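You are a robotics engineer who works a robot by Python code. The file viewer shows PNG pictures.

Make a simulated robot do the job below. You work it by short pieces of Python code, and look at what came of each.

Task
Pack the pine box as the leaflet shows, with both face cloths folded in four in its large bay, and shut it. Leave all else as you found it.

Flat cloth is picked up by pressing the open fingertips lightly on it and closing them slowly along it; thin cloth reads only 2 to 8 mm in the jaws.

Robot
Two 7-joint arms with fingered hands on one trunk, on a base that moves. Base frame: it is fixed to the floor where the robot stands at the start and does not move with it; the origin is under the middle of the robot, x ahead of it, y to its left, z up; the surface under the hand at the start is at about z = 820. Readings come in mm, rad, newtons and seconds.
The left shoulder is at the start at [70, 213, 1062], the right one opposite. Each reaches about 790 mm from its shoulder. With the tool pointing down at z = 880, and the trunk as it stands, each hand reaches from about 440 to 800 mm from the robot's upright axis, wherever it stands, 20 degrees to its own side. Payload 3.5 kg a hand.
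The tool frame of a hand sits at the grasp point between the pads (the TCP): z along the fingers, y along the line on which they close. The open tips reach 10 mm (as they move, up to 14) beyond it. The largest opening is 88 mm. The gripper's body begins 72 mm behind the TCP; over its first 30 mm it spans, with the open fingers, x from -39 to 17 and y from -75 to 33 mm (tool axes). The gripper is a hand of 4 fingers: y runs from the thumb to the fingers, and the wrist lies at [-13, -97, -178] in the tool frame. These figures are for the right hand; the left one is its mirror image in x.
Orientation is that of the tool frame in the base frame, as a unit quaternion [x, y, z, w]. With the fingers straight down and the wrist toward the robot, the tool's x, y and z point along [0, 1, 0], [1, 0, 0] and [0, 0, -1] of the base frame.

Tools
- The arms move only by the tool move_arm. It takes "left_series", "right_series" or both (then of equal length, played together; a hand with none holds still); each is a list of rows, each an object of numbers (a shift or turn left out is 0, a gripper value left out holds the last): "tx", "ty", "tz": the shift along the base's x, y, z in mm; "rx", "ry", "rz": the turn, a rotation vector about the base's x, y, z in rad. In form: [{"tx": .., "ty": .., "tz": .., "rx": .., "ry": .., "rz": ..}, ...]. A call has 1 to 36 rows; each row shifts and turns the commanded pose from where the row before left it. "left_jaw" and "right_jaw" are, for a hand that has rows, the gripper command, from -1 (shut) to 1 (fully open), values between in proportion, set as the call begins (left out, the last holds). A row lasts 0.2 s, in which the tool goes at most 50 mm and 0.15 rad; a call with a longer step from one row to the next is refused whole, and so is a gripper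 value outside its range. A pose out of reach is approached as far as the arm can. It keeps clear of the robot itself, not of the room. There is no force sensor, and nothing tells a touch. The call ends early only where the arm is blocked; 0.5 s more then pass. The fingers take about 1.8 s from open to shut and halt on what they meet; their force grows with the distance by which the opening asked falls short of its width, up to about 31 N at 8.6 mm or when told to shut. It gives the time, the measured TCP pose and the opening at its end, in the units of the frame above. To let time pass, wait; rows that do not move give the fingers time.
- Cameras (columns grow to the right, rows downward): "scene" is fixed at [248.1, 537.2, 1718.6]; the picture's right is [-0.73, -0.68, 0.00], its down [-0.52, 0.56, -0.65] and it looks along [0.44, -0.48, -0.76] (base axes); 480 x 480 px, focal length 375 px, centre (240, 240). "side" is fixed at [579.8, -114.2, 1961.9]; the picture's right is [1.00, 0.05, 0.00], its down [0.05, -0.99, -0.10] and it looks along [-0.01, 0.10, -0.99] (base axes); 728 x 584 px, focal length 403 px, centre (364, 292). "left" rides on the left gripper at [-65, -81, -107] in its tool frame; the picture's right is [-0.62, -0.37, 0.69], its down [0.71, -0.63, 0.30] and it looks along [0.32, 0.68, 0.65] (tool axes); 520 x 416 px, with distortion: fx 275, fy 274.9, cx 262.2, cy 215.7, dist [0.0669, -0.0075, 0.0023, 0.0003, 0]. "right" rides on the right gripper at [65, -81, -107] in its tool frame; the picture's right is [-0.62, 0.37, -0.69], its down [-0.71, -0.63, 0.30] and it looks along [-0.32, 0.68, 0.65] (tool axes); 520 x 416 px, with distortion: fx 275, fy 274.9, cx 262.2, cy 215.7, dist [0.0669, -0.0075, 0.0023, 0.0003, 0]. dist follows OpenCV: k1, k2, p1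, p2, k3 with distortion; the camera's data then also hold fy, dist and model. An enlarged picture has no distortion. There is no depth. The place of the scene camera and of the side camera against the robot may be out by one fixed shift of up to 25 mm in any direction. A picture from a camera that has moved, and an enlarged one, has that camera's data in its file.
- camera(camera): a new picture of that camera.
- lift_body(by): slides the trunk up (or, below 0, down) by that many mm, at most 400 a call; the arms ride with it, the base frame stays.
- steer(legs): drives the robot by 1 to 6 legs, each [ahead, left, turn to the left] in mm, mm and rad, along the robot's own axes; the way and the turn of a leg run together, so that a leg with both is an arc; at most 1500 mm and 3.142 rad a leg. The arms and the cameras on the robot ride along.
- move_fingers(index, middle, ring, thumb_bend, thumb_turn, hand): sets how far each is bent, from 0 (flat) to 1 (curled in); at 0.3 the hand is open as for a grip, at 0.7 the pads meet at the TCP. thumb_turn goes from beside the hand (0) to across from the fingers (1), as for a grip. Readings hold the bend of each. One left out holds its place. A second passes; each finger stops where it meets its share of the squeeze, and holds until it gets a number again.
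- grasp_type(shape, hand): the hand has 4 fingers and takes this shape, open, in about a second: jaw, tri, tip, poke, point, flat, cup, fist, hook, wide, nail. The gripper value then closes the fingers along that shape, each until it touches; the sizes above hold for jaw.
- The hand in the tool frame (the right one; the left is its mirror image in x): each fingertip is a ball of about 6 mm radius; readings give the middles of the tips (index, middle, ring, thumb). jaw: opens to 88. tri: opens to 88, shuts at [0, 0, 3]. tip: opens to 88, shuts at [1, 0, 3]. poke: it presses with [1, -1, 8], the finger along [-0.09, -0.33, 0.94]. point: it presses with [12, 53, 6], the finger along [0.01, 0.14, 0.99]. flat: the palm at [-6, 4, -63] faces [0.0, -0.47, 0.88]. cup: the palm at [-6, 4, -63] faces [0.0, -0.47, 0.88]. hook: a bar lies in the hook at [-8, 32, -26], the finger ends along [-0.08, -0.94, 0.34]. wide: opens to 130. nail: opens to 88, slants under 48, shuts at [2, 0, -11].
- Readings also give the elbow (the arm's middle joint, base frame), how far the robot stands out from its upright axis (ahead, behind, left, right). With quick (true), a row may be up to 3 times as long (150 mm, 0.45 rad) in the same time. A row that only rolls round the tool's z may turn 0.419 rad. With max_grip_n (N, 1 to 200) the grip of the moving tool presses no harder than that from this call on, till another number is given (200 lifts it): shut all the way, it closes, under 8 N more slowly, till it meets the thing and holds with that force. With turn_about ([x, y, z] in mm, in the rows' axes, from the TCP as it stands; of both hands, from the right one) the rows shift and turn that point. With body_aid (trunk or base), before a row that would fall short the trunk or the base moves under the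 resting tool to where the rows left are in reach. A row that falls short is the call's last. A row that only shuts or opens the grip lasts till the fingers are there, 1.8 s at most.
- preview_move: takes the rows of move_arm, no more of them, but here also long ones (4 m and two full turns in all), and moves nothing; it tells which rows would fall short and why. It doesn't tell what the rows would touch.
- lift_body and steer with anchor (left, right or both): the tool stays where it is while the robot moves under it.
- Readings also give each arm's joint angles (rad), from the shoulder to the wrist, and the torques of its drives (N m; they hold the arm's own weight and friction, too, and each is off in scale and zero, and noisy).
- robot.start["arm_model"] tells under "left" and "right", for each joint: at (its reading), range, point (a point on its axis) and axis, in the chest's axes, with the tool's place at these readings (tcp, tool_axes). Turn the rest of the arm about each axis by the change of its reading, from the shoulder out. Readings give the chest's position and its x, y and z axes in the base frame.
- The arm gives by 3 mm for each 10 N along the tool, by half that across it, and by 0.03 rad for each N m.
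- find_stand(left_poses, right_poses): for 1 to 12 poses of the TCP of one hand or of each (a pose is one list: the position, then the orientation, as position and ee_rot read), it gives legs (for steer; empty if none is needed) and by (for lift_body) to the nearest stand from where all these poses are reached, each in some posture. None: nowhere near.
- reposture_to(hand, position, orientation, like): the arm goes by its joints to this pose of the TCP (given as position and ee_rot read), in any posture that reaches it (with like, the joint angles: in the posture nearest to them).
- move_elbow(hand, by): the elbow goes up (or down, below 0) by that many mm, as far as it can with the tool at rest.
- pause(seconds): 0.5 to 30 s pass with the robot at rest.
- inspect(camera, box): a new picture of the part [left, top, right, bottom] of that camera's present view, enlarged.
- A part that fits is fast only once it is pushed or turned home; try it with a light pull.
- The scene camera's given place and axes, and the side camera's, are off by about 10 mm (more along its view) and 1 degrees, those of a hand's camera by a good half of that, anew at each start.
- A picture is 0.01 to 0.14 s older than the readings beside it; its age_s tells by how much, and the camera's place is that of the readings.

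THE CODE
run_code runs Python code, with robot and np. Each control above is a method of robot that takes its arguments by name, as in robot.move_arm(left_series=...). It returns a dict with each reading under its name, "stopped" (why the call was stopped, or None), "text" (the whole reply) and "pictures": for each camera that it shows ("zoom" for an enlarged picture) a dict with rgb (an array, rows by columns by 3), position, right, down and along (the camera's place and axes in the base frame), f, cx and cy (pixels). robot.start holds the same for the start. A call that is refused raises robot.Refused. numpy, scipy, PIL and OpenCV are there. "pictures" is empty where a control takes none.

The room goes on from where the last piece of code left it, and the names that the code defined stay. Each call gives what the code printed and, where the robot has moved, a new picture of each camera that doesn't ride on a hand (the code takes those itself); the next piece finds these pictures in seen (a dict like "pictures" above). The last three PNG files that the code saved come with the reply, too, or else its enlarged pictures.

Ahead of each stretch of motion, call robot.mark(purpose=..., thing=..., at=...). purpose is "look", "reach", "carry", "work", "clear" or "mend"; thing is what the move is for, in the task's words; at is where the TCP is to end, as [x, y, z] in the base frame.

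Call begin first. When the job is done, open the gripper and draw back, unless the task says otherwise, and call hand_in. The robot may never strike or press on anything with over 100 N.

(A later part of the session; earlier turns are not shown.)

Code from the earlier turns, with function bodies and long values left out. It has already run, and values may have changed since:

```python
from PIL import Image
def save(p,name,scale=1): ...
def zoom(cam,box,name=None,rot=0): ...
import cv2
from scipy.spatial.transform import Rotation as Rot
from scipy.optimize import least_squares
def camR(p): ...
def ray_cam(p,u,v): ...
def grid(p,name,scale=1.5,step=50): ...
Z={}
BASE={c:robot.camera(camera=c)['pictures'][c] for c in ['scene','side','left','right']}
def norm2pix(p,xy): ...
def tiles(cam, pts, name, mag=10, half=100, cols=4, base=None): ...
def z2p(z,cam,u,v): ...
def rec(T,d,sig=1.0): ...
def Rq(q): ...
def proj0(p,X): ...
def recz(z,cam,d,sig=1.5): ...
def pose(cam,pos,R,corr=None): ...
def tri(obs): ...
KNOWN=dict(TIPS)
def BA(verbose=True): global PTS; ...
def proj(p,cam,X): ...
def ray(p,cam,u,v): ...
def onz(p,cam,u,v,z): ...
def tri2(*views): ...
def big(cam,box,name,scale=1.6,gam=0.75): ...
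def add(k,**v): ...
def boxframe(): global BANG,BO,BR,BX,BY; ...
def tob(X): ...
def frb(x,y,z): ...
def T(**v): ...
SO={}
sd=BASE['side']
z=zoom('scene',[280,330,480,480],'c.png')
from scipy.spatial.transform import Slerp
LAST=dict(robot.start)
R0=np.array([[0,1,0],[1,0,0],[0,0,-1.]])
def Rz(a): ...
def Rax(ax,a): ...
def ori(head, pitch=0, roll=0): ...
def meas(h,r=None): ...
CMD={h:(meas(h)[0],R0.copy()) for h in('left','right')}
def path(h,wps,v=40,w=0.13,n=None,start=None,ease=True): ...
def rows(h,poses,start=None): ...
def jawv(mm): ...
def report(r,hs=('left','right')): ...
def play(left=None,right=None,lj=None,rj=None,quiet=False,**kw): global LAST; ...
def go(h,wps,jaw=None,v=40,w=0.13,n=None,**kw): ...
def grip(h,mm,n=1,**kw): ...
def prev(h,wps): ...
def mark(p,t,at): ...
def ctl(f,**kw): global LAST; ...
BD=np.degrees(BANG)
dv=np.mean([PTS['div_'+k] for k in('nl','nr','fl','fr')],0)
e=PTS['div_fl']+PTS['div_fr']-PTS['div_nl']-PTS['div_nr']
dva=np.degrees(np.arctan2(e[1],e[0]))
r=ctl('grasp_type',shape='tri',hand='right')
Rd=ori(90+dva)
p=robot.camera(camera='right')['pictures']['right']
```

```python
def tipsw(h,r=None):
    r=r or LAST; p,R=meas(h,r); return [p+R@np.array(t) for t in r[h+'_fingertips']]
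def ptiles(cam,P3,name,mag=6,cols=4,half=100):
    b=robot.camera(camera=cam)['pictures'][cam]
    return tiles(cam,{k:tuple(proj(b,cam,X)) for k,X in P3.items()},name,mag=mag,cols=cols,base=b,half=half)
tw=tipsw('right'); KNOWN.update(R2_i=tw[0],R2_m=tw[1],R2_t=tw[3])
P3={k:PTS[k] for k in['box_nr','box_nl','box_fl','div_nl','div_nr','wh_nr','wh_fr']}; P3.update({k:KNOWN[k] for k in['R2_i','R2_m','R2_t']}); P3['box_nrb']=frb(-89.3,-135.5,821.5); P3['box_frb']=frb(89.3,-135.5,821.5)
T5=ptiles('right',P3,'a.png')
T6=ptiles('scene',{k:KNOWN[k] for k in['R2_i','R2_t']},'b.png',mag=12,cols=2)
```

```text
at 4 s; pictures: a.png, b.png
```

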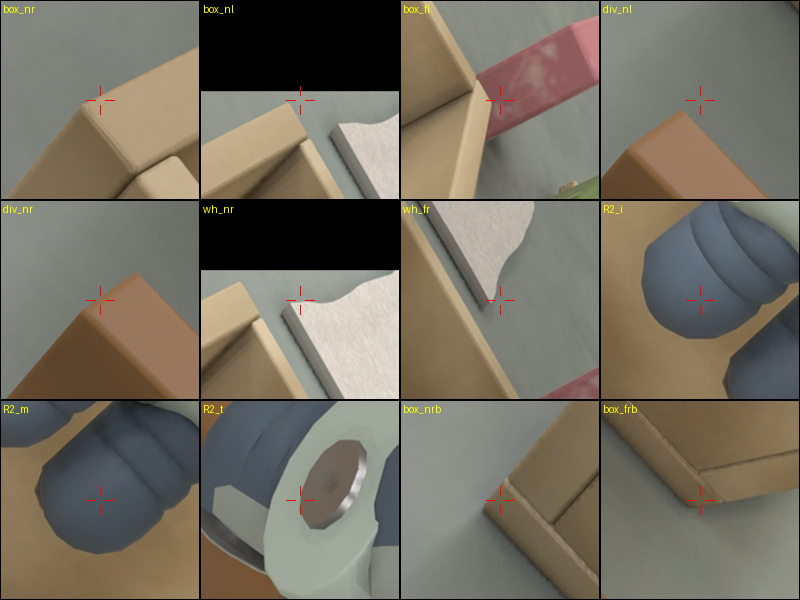

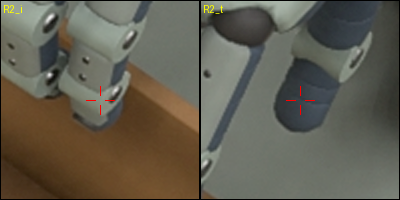

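```python
rec(T5,dict(box_nr=(81,106),box_nl=(291,102),box_fl=(492,104),div_nl=(683,109),div_nr=(81,312),wh_nr=(289,304),wh_fr=(492,303)))
rec(T5,dict(R2_i=(700,281),R2_m=(99,496)),sig=4)
rec(T6,dict(R2_t=(300,107)),sig=2)
BA(); boxframe(); print(BO,np.degrees(BANG))
```

```text
scene [-5.32  1.91 31.53] [-0.13  0.28  0.98]
side [10.46  7.29 -0.45] [0.23 0.93 0.26]
left [0.28 3.53 0.74] [0.17 0.17 0.2 ]
right [-1.76 -0.04  6.58] [0.45 0.37 0.3 ]
box_fl [722.25 115.02 906.68] [0.51 0.51 0.59]
box_fr [ 699.67 -156.16  906.84] [0.42 0.37 0.55]
box_nl [543.67 129.93 906.59] [0.46 0.51 0.55]
box_nr [ 520.82 -141.18  906.62] [0.33 0.33 0.46]
dish_f1a [ 621.13 -350.21  878.84] [0.56 0.64 0.89]
dish_f1b [ 628.93 -360.54  879.02] [0.55 0.65 0.87]
dish_f2a [ 654.18 -395.69  878.46] [0.59 0.77 1.02]
dish_f2b [ 662.06 -406.04  878.42] [0.59 0.78 1.03]
dish_fi [ 656.56 -417.07  878.51] [0.59 0.69 0.77]
dish_fo [ 651.73 -420.72  878.61] [0.59 0.7  0.78]
dish_ni [ 609.17 -352.56  878.59] [0.53 0.58 0.74]
dish_no [ 604.38 -356.39  878.37] [0.52 0.59 0.75]
dish_nob [ 603.65 -355.28  820.79] [0.96 1.63 1.89]
div_fl [ 694.65 -227.24  891.31] [0.46 0.45 0.59]
div_flb [ 695.04 -227.93  827.63] [0.56 0.64 1.08]
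div_fr [ 694.4  -233.19  891.4 ] [0.46 0.45 0.59]
div_nl [ 533.55 -213.61  891.4 ] [0.31 0.25 0.51]
div_nlb [ 533.39 -214.19  828.46] [0.46 0.47 0.92]
div_nr [ 533.02 -219.63  891.28] [0.31 0.24 0.52]
hold_fl [ 659.95 -207.78  841.34] [0.66 0.53 1.29]
hold_nl [ 570.74 -200.04  841.42] [0.6  0.45 1.48]
leaf_bl [853.03  83.32 824.27] [0.79 0.59 1.04]
leaf_br [ 895.83 -335.68  824.34] [0.76 0.76 1.02]
leaf_tl [1002.3    99.02 1084.82] [0.77 0.76 0.91]
leaf_tr [1044.69 -319.76 1085.  ] [0.82 0.78 0.82]
lid_fl [1103.12  445.52  831.18] [1.35 1.02 1.31]
lid_fr [1095.02  173.73  831.21] [1.13 0.81 1.29]
lid_nl [923.23 450.08 831.03] [1.11 0.92 1.28]
lid_nr [915.56 178.96 830.74] [0.86 0.69 1.28]
te_fl [814.96 425.38 823.53] [1.   0.83 1.07]
te_fr [790.52 177.45 824.21] [0.77 0.72 1.11]
te_nl [564.76 452.71 823.84] [0.83 0.81 1.06]
te_nr [538.9  204.41 823.5 ] [0.6  0.57 1.02]
wh_fr [815.03 475.96 823.7 ] [1.03 0.88 1.04]
wh_nr [564.24 504.1  823.37] [0.87 0.88 1.05]
rms 0.5779023226719242 [('te_fr', 'side', [0.4, 2.4]), ('te_fr', 'scene', [-0.7, 2.7]), ('R_m', 'right', [0.8, -2.4])]
[621.6 -13.1   0. ] -4.785166183496572
at 4 s; pictures: none, as the robot has not moved
```

```python
def off(h): return meas(h)[0]-CMD[h][0]
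dv=np.mean([PTS['div_'+k] for k in('nl','nr','fl','fr')],0); print(dv)
o=off('right')
go('right',[(np.array([dv[0],dv[1],876])-o,Rd)],v=18)
grip('right',0,max_grip_n=18)
Z['s4']=big('side',[325,320,446,417],'a.png',1.4)
Z['c4']=big('scene',[285,170,375,260],'b.png',2)
p=robot.camera(camera='right')['pictures']['right']; save(p,'c.png',2)
```

```text
[ 613.91 -223.42  891.35]
right t 5.9 pos [ 613.7 -223.6  879.4] err [-1.7  -1.84  2.  ] roterr [ 0.   0.  -0.1] open 43.5 stopped None
   tips [[7.1, 27.5, 3.3], [-6.6, 28.2, 3.2], [-20.8, -5.8, -45.5], [-0.7, -29.2, 2.2]] bend [0.5, 0.5, 0.95, 0.5, 1.0] q [1.957, 0.428, 0.403, 0.878, -0.284, -1.178, -1.443]
right t 8.4 pos [ 613.5 -223.3  879.2] err [-1.9  -1.54  1.8 ] roterr [ 0.   0.  -0.1] open 1.4 stopped None
   tips [[7.1, 3.3, 2.5], [-8.3, 3.9, 2.8], [-21.1, -6.3, -50.0], [-0.5, -8.9, 2.3]] bend [0.7, 0.7, 0.98, 0.68, 1.0] q [1.955, 0.428, 0.405, 0.876, -0.286, -1.178, -1.443]
at 8 s; pictures: scene, side, a.png, b.png, c.png
```

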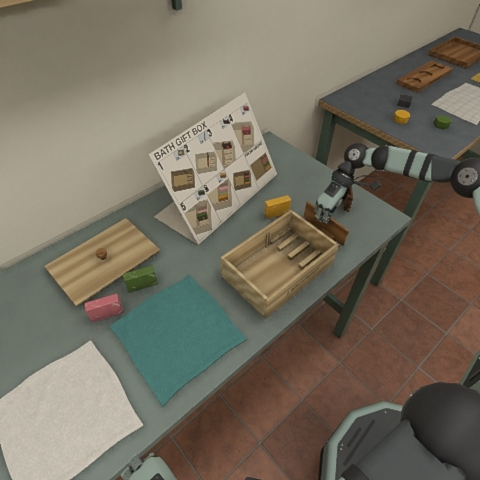

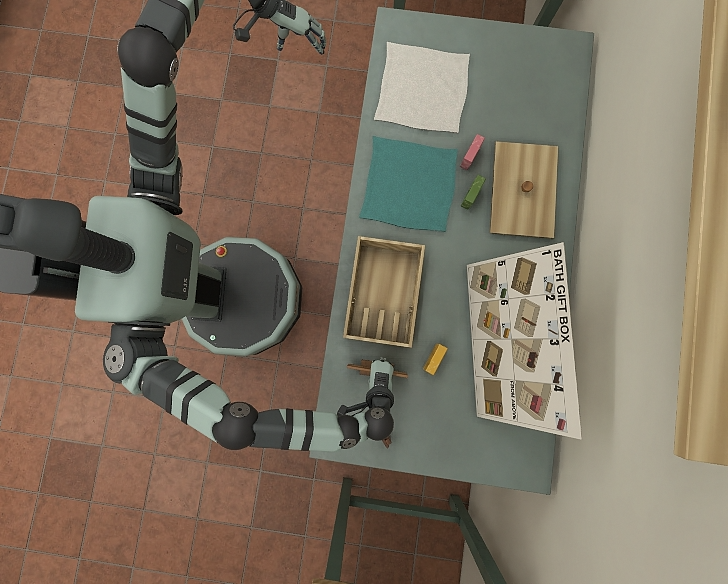

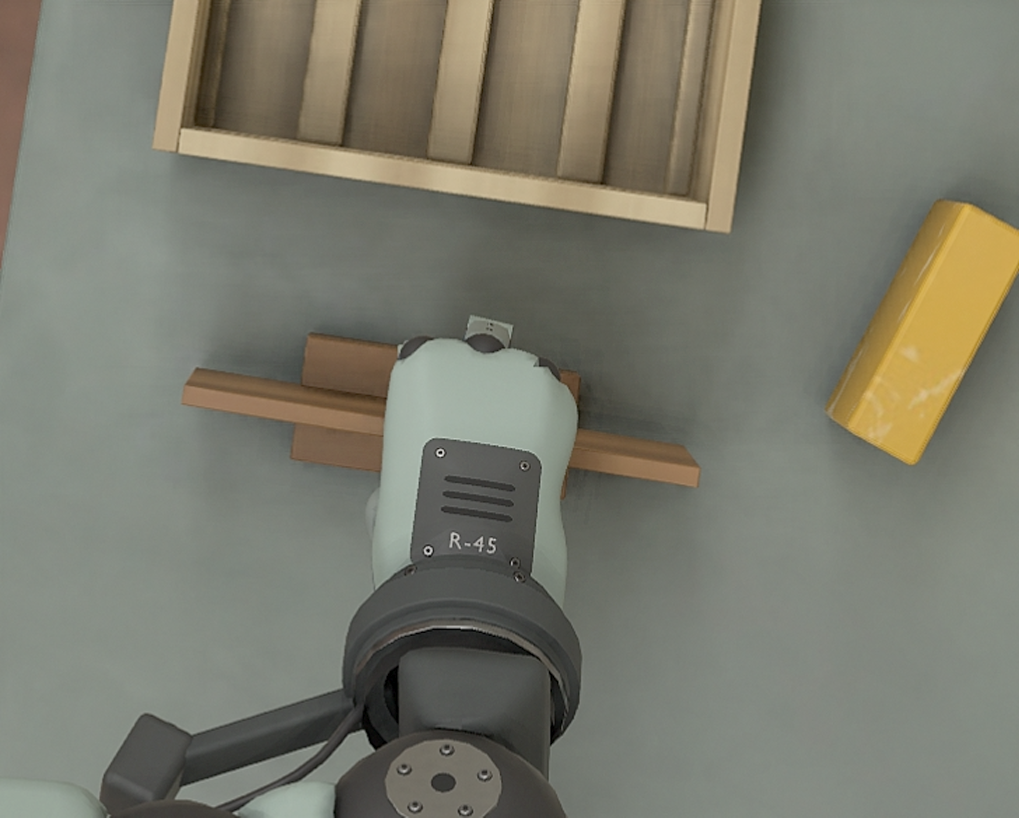

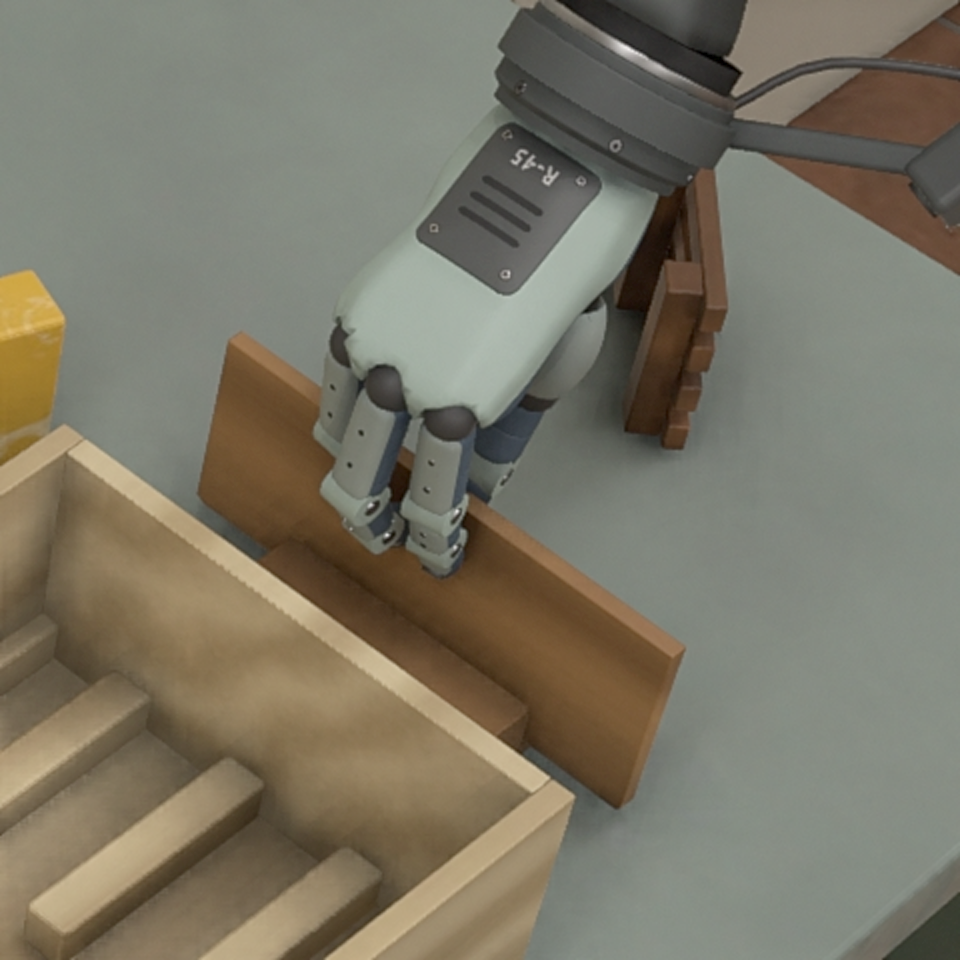

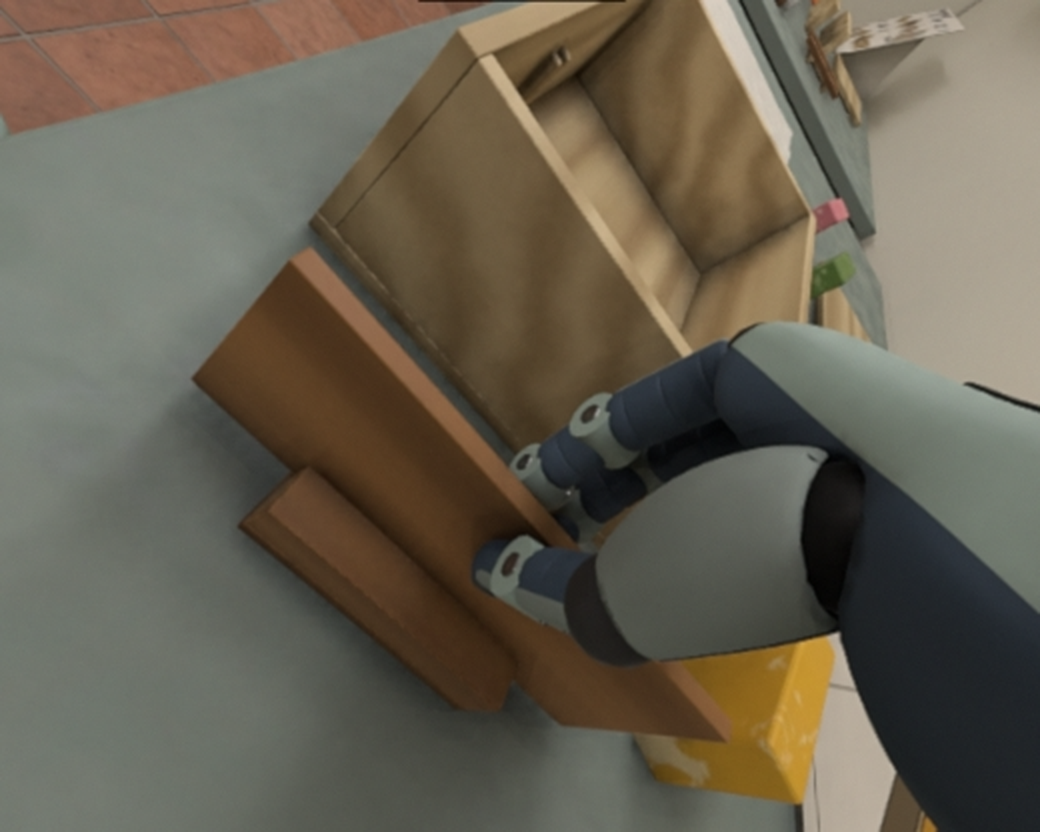

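```python
p0=CMD['right'][0]; Rb=ori(90+BD-0.3)
tgt=frb(0,-33.75+1.5,965)-np.array([-1.7,-1.7,0])
mark('carry','divider',frb(0,-33,879))
go('right',[(p0+[0,0,30],Rd),(p0+[0,15,80],Rd),(p0+[2,55,98],Rd),(tgt+[0,-20,10],Rb),(tgt,Rb)],v=26)
Z['s5']=big('side',[335,270,435,350],'a.png',1.6)
Z['c5']=big('scene',[250,185,350,285],'b.png',2)
p=robot.camera(camera='right')['pictures']['right']; save(p,'c.png',2)
```

```text
right t 11.1 pos [617.  -45.4 965.3] err [-3.61 -1.86  0.3 ] roterr [-0.11  0.01  0.29] open 1.0 stopped None
   tips [[7.9, 4.1, 2.7], [-8.3, 3.9, 2.8], [-21.1, -3.9, -55.1], [0.2, -8.9, 2.0]] bend [0.7, 0.71, 1.0, 0.68, 1.0] q [2.068, 0.127, 0.565, 0.852, -0.18, -1.133, -1.173]
at 11 s; pictures: scene, side, a.png, b.png, c.png
```

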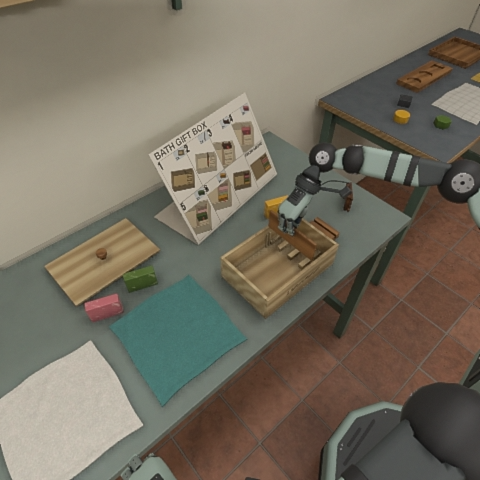

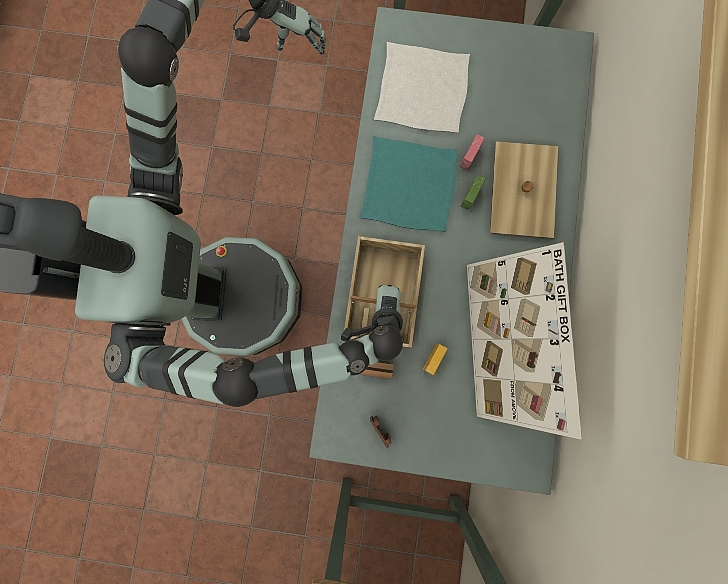

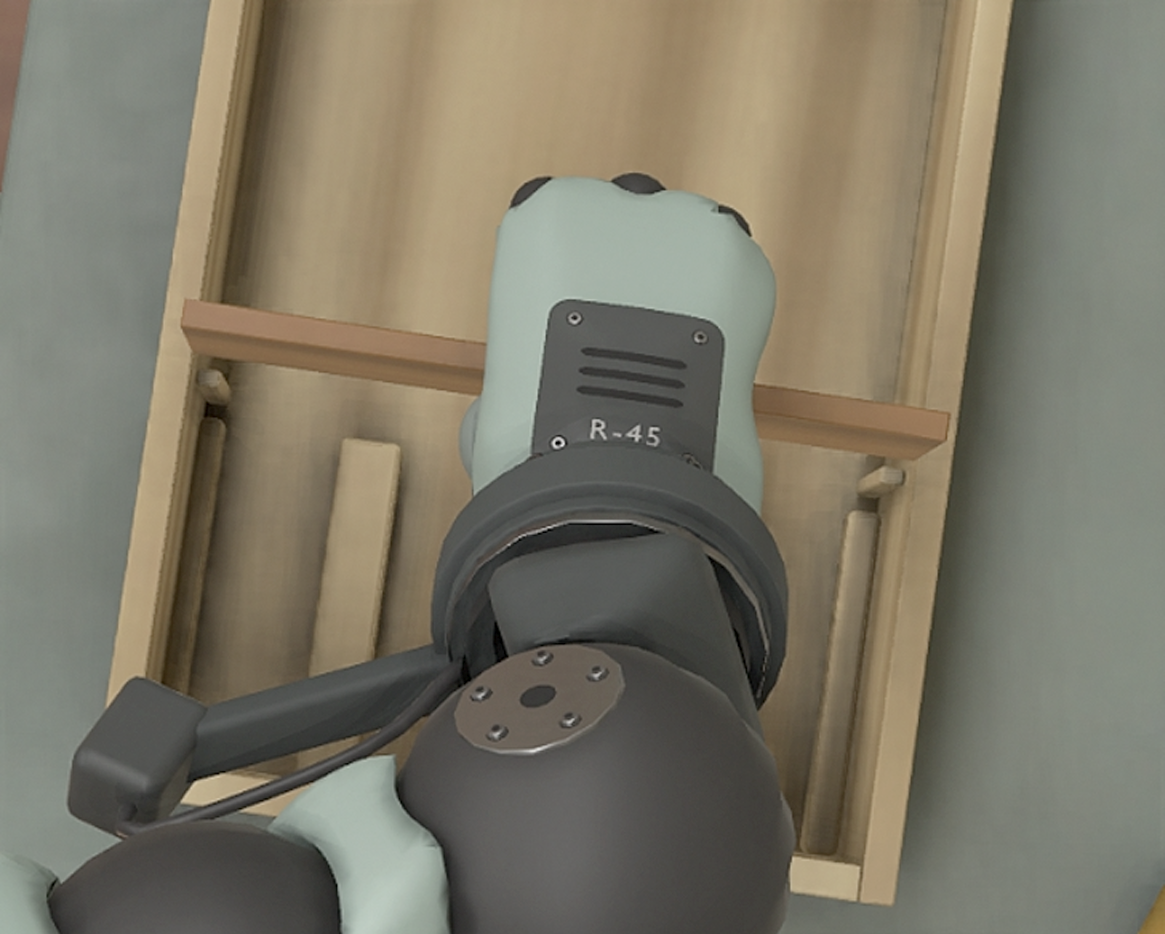

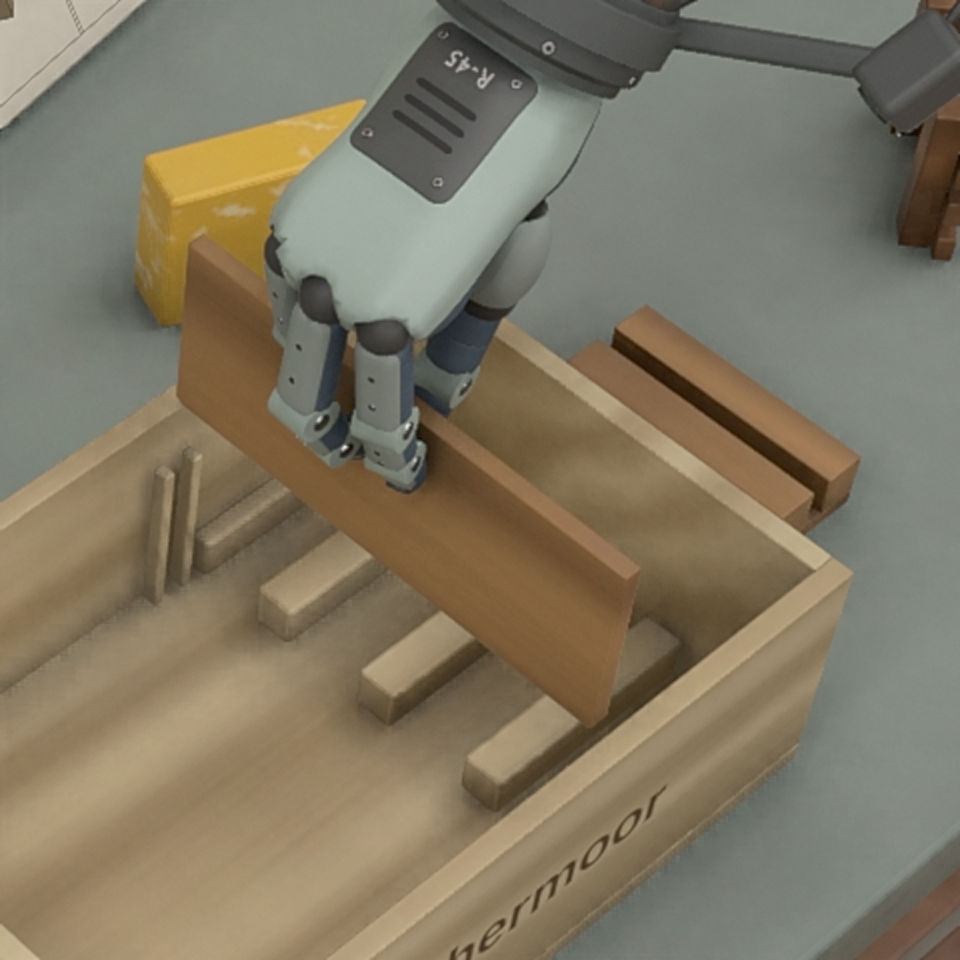

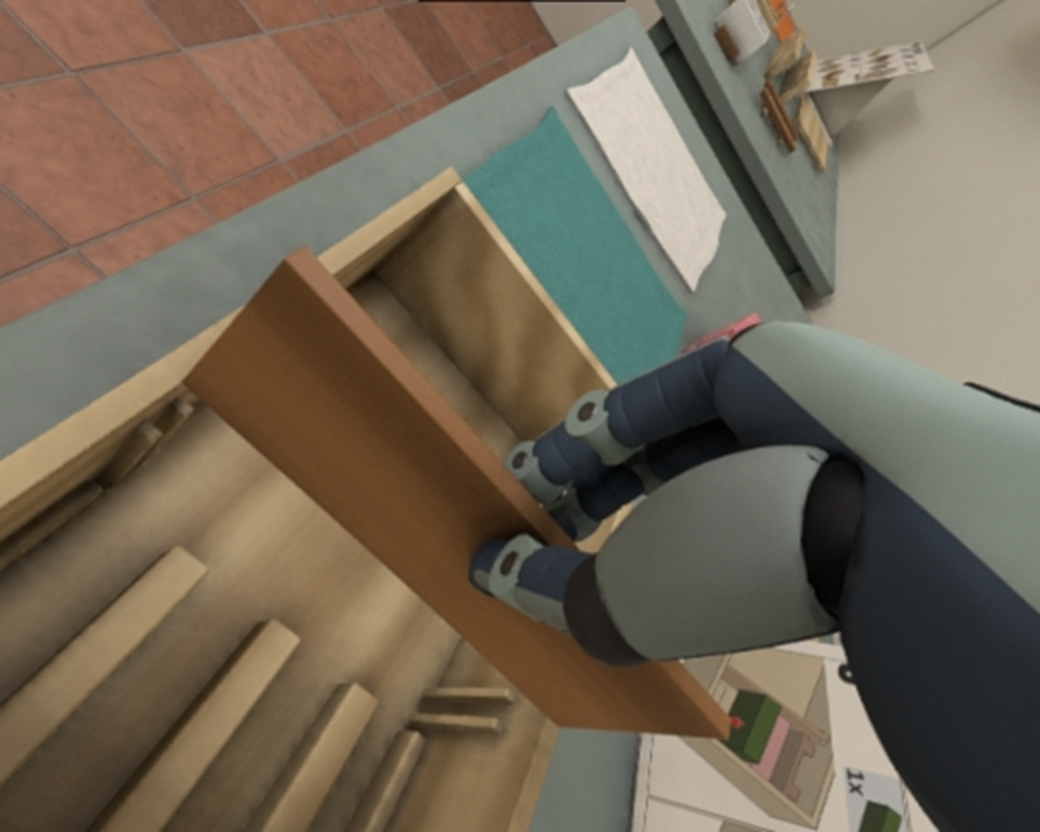

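```python
def hp(cam,name,scale=2):
    p=dict(robot.camera(camera=cam)['pictures'][cam]); return scl(p,cam,name,scale)
def scl(p,cam,name,scale=2):
    p=dict(p); im=cv2.resize(p['rgb'],None,fx=scale,fy=scale,interpolation=cv2.INTER_CUBIC)
    p['rgb']=np.clip((im/255.)**0.75*255*1.05,0,255).astype('uint8')
    for k in('f','fy','cx','cy'):
        if k in p: p[k]=p[k]*scale
    p['cam']=cam
    if name: Image.fromarray(p['rgb']).save(name)
    return p
Z['r5']=hp('right',None)
def corner(dim,k):
    return np.array([{'n':-.5,'f':.5}[k[0]]*dim[0],{'r':-.5,'l':.5}[k[1]]*dim[1],{'t':.5,'b':-.5}[k[2]]*dim[2]])
def fitbox(dim,obs,c0,Rinit=None,wr=0.0):
    Ri=BR if Rinit is None else Rinit
    def res(x):
        R=Rot.from_rotvec(x[3:]).as_matrix()@Ri; r=[]
        for zk,d in obs.items():
            z=Z[zk]
            for k,uv in d.items():
                X=x[:3]+R@corner(dim,k); P,dd=ray(z,z['cam'],*uv); e=(X-P)-dd*((X-P)@dd); r+=list(e*(0.6 if z['cam'] in('left','right') else 1))
        return np.r_[r,x[3:]*wr]
    s=least_squares(res,np.r_[c0,0,0,0],loss='soft_l1',f_scale=0.5); R=Rot.from_rotvec(s.x[3:]).as_matrix()@Ri
    print('centre',s.x[:3],'box',tob(s.x[:3]),'rot(box axes,deg)',np.degrees(Rot.from_matrix(BR.T@R).as_rotvec()),'res',np.linalg.norm(s.fun[:-3].reshape(-1,3),axis=1))
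    return s.x[:3],R
DD=(161.6,6,63.5)
c,R=fitbox(DD,dict(s5=dict(nlt=(186,299),nrt=(182,327),flt=(949,413),frt=(946,441),nrb=(193,352),frb=(910,461)),
 c5=dict(flt=(189,245),frt=(203,235),nlt=(624,581),nrt=(640,569),nlb=(591,728),nrb=(606,715),flb=(176,397))),frb(0,-33,945))
for k in('nlb','nrb','flb','frb','nlt','flt'): print(k,tob(c+R@corner(DD,k)))
c2_,R2_=fitbox(DD,dict(r5=dict(nrt=(286,259),nlt=(304,248),nrb=(184,383),frb=(557,725),frt=(727,740))),frb(0,-33,945))
for n,v in dict(g_fl=dict(s2=(900,368),c2=(146,470),r2=(566,111)), g_fr=dict(s2=(893,416),c2=(180,447),r2=(600,157)),in_fr=dict(s2=(861,807),c2=(436,208),r2=(893,431)), in_nr=dict(s2=(134,702),c2=(955,593),r2=(296,746))).items():
    X,e=T(**v); print(n,tob(X),e)
for n,uv in dict(g_nl=(215,270),g_nr=(208,319)).items(): print(n,tob(onz(Z['s2'],'side',*uv,886.3)))
for n,uv in dict(g_nl=(188,407),g_nr=(153,432),g_fl=(510,695),g_fr=(497,725)).items(): print(n,'hand',tob(onz(Z['r5'],'right',*uv,886.3)))
```

```text
centre [618.27 -46.91 947.98] box [ -0.49 -33.97 947.98] rot(box axes,deg) [-0.85  0.16 -0.37] res [0.22 0.18 0.24 0.19 0.51 0.42 0.13 0.47 0.39 0.29 0.14 0.42 0.47]
nlb [-81.36 -30.91 916.4 ]
nrb [-81.4  -36.91 916.49]
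flb [ 80.24 -31.97 915.97]
frb [ 80.2  -37.97 916.06]
nlt [-81.19 -29.97 979.9 ]
flt [ 80.41 -31.03 979.46]
centre [618.   -45.33 946.39] box [ -0.9  -32.42 946.39] rot(box axes,deg) [-0.18 -0.04 -0.59] res [0.23 0.19 0.13 0.14 0.11]
g_fl [ 79.25 -28.37 886.42] 0.21500022979164096
g_fr [ 79.19 -39.72 886.28] 0.2089044715694208
in_fr [  81.72 -128.53  906.89] 0.3236560754096788
in_nr [ -81.79 -128.1   907.02] 0.37395915066846075
g_nl [-79.31 -28.32 886.3 ]
g_nr [-79.26 -39.72 886.3 ]
g_nl hand [-78.4  -26.15 886.3 ]
g_nr hand [-78.64 -38.32 886.3 ]
g_fl hand [ 77.88 -27.18 886.3 ]
g_fr hand [ 77.43 -39.01 886.3 ]
at 11 s; pictures: none, as the robot has not moved
```

```python
HELD={}
def sethold(h,c,R):
    p,Q=meas(h); HELD[h]=(Q.T@(c-p),Q.T@R)
def held(h):
    p,Q=meas(h); return p+Q@HELD[h][0],Q@HELD[h][1]
def cmd_for(h,c_t,R_t):
    # commanded pose that brings the held thing to c_t,R_t, given the present tracking error
    c,R=held(h); p,Q=meas(h); dR=R_t@R.T
    p_new=c_t+dR@(p-c)
    return (CMD[h][0]+(p_new-p),dR@CMD[h][1])
def show(h,dim,ks=('nlb','nrb','flb','frb')):
    c,R=held(h); print('held centre',tob(c),'rot',np.degrees(Rot.from_matrix(BR.T@R).as_rotvec()),[tob(c+R@corner(dim,k)).round(1).tolist() for k in ks])
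sethold('right',c,R)
go('right',[cmd_for('right',frb(0,-34.03,908.5+31.75),BR)],n=2)
show('right',DD)
Z['s5']=big('side',[335,270,435,350],'a.png',1.6)
Z['c5']=big('scene',[250,195,340,285],'b.png',2)
```

```text
right t 12.0 pos [619.1 -46.6 960.2] err [-1.92 -2.7   2.91] roterr [ 0.08 -0.04 -0.2 ] open 1.8 stopped None
   tips [[4.0, 5.0, 2.6], [-9.6, 3.5, 3.0], [-21.1, -3.9, -55.1], [0.2, -8.9, 2.0]] bend [0.7, 0.71, 1.0, 0.68, 1.0] q [2.058, 0.14, 0.567, 0.869, -0.192, -1.107, -1.182]
held centre [  1.75 -34.68 942.86] rot [ 0.2  -0.03 -0.49] [[-79.0, -30.9, 911.1], [-79.1, -36.9, 911.1], [82.6, -32.3, 911.2], [82.5, -38.3, 911.1]]
at 12 s; pictures: scene, side, a.png, b.png
```

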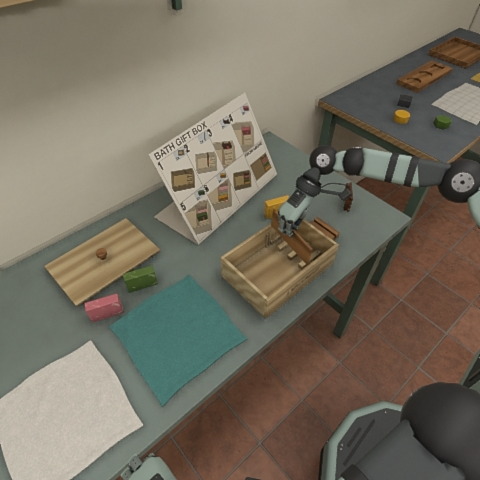

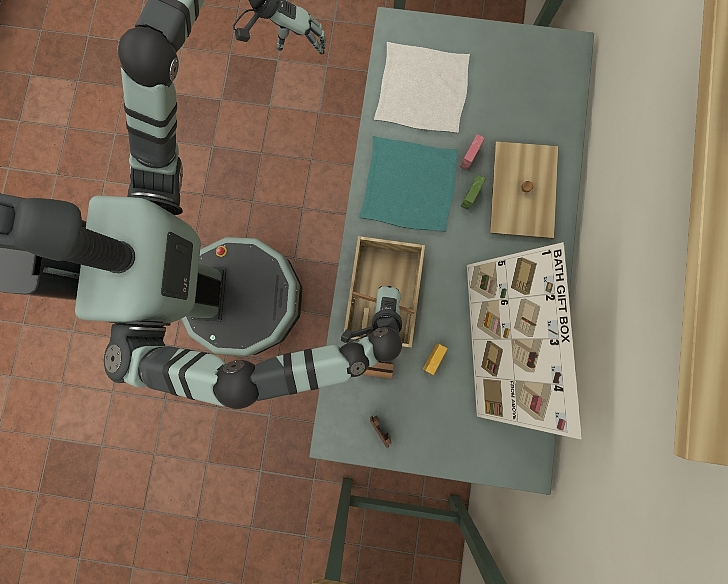

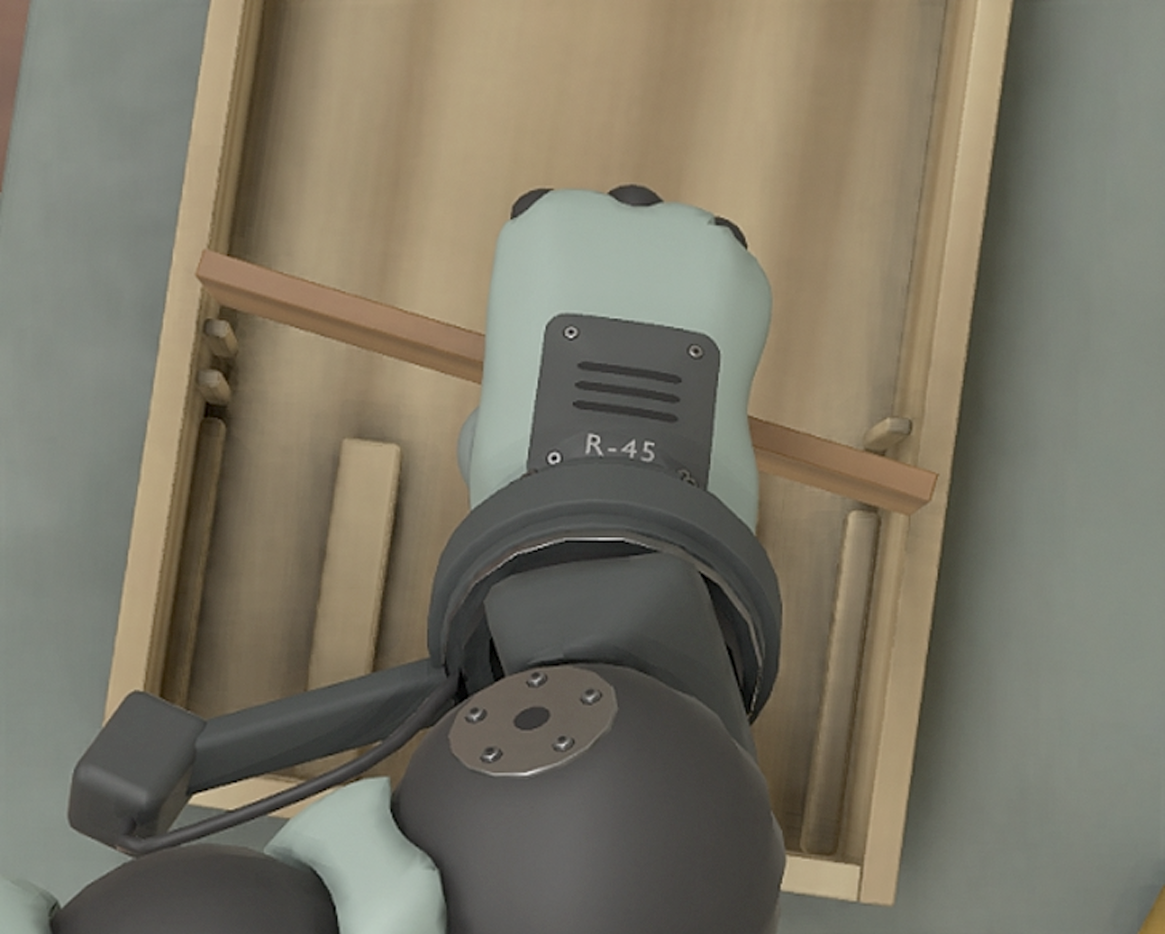

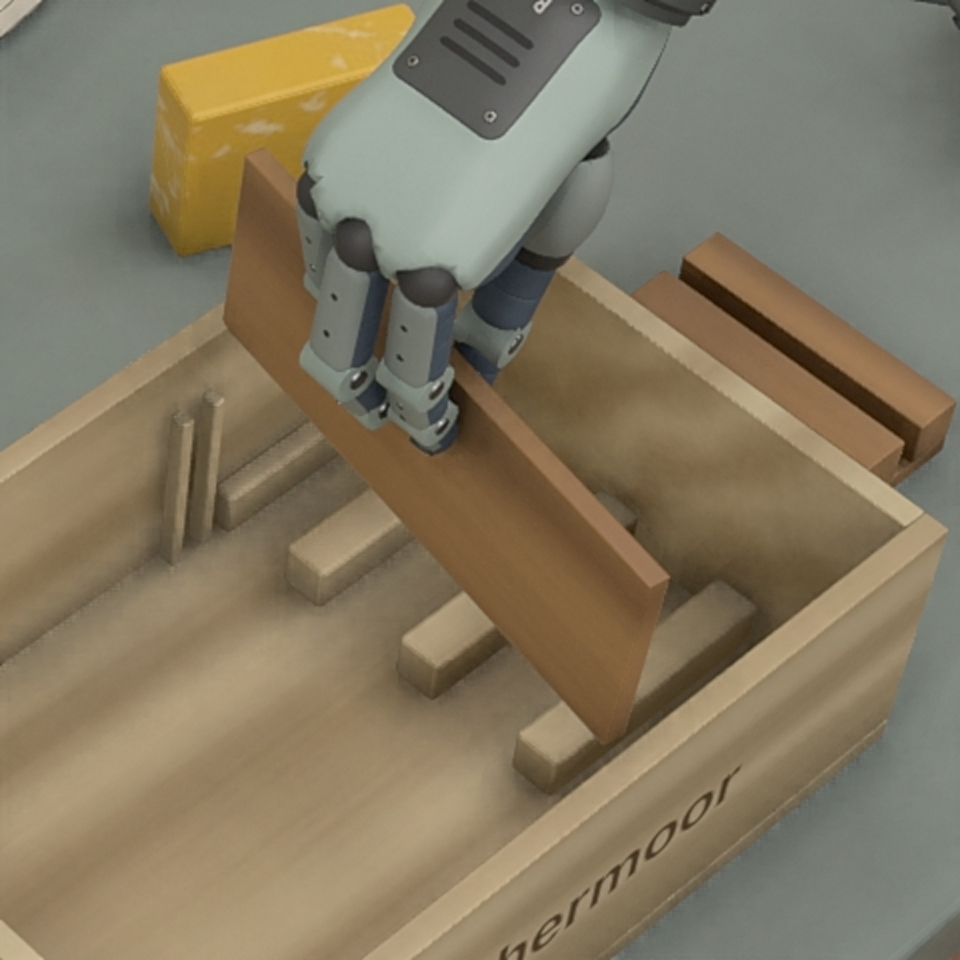

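```python
Z['r5']=hp('right','a.png')
Z['s6']=big('side',[335,270,435,350],'b.png',1.6)
z=big('right',[215,165,385,320],'c.png',2)
r=robot.camera(camera='right'); print(r['text'])
```

```text
taken
at 12 s; pictures: a.png, b.png, c.png
```

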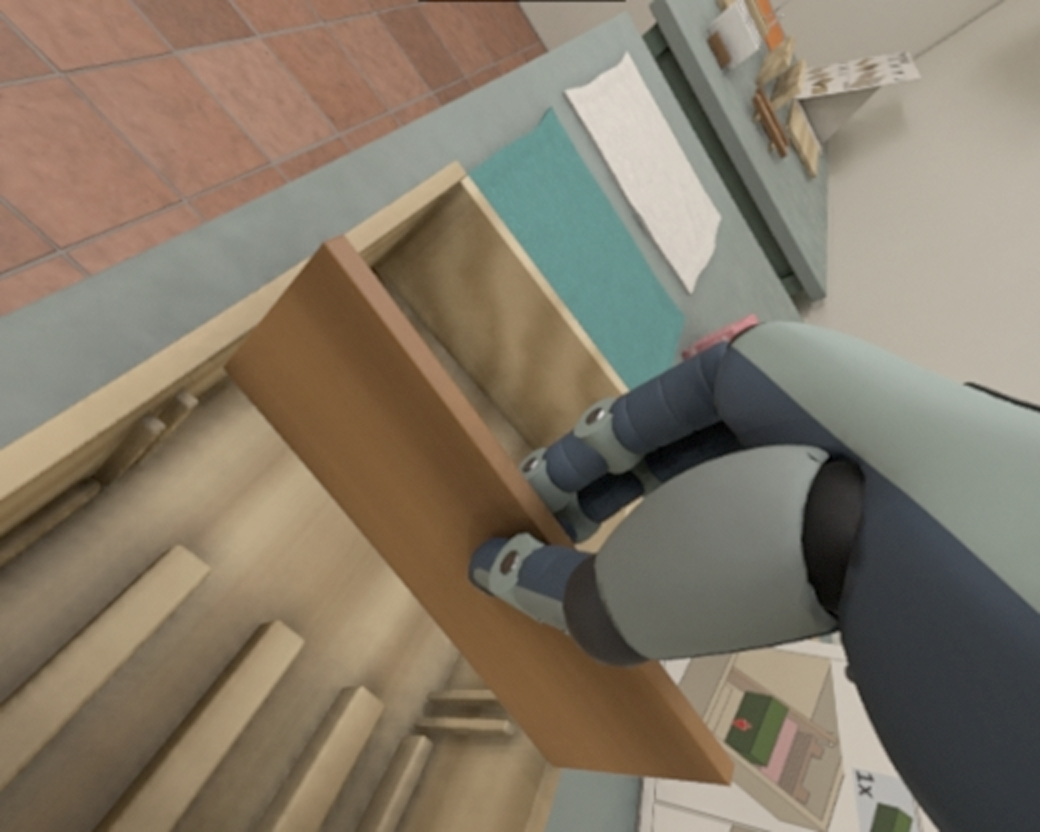

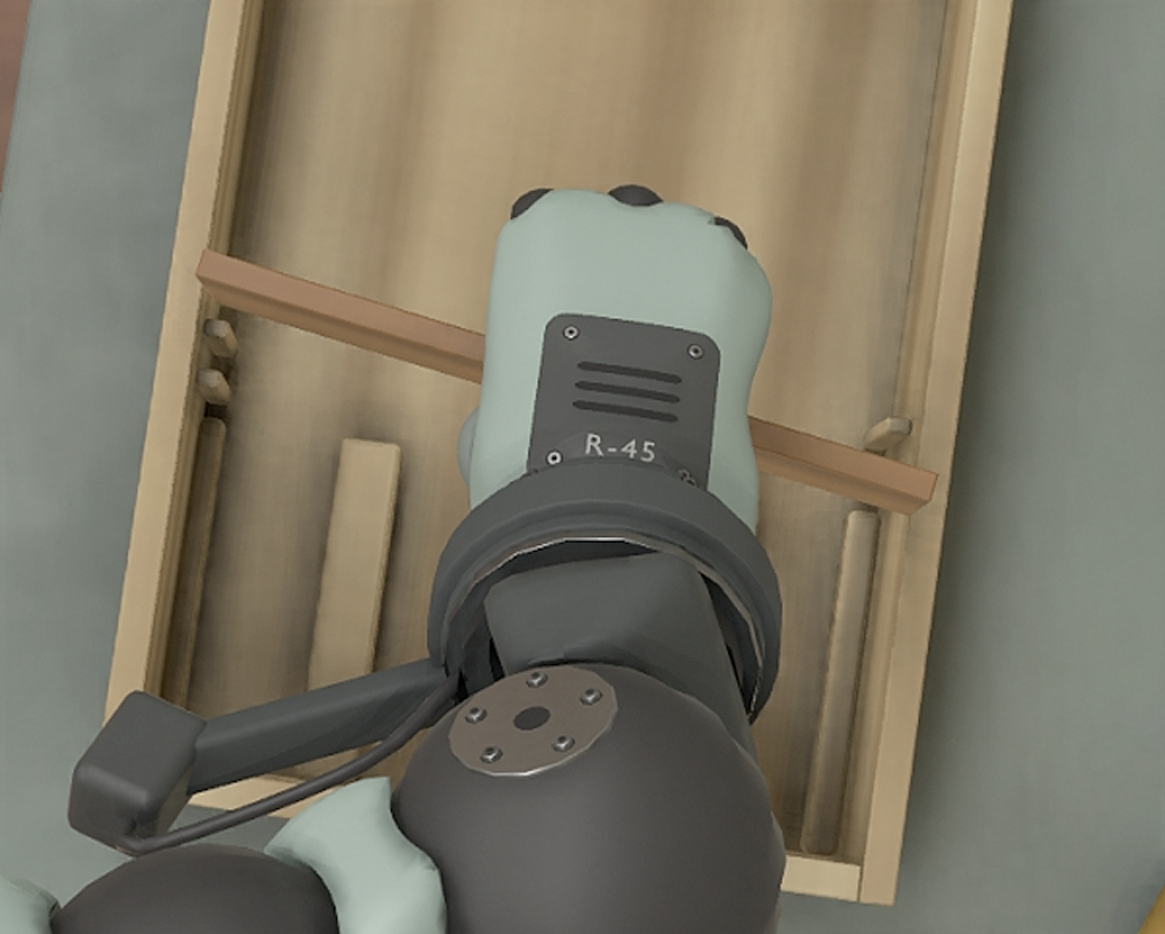

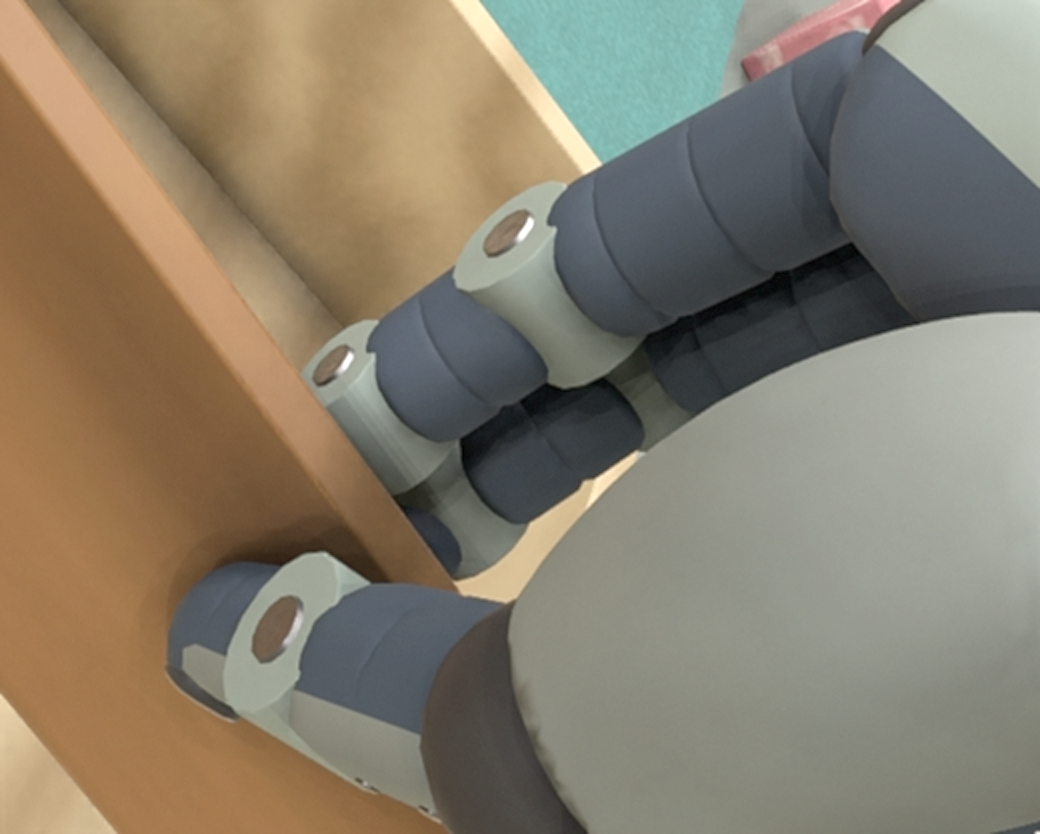

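```python
c,R=fitbox(DD,dict(s6=dict(nlt=(206,249),nrt=(196,276),flt=(938,474),frt=(930,501),nrb=(217,303),frb=(906,517)),
 c5=dict(flt=(246,156),frt=(262,148),nlt=(648,588),nrt=(669,578),nlb=(606,746),nrb=(626,735),flb=(223,323))),frb(0,-33,945))
sethold('right',c,R); show('right',DD)
go('right',[cmd_for('right',frb(0,-34.03,909.5+31.75),BR)],n=3)
show('right',DD)
Z['s5']=big('side',[335,270,435,350],'a.png',1.6)
Z['c5']=big('scene',[250,195,340,285],'b.png',2)
```

```text
centre [619.55 -47.18 940.16] box [  0.8  -34.14 940.16] rot(box axes,deg) [-0.23 -1.72 -9.09] res [0.2  0.13 0.26 0.25 0.48 0.14 0.46 0.72 0.18 0.37 0.42 0.57 0.28]
held centre [  0.8  -34.14 940.16] rot [-0.23 -1.72 -9.09] [[-77.5, -18.6, 906.0], [-78.5, -24.5, 906.0], [82.0, -44.1, 910.9], [81.0, -50.1, 910.9]]
right t 13.1 pos [620.1 -44.6 959.6] err [-0.65 -0.71  1.22] roterr [-0.12  0.01  0.24] open 1.8 stopped None
   tips [[6.0, 5.1, 3.0], [-9.6, 3.5, 3.0], [-21.1, -3.9, -55.1], [0.2, -8.9, 2.0]] bend [0.71, 0.71, 1.0, 0.68, 1.0] q [1.908, 0.072, 0.642, 0.559, -0.22, -1.384, -1.26]
held centre [  1.1  -32.01 939.56] rot [-0.19  0.02  0.44] [[-79.7, -29.7, 907.8], [-79.7, -35.7, 907.9], [81.9, -28.5, 907.8], [81.9, -34.5, 907.8]]
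at 13 s; pictures: scene, side, a.png, b.png
```

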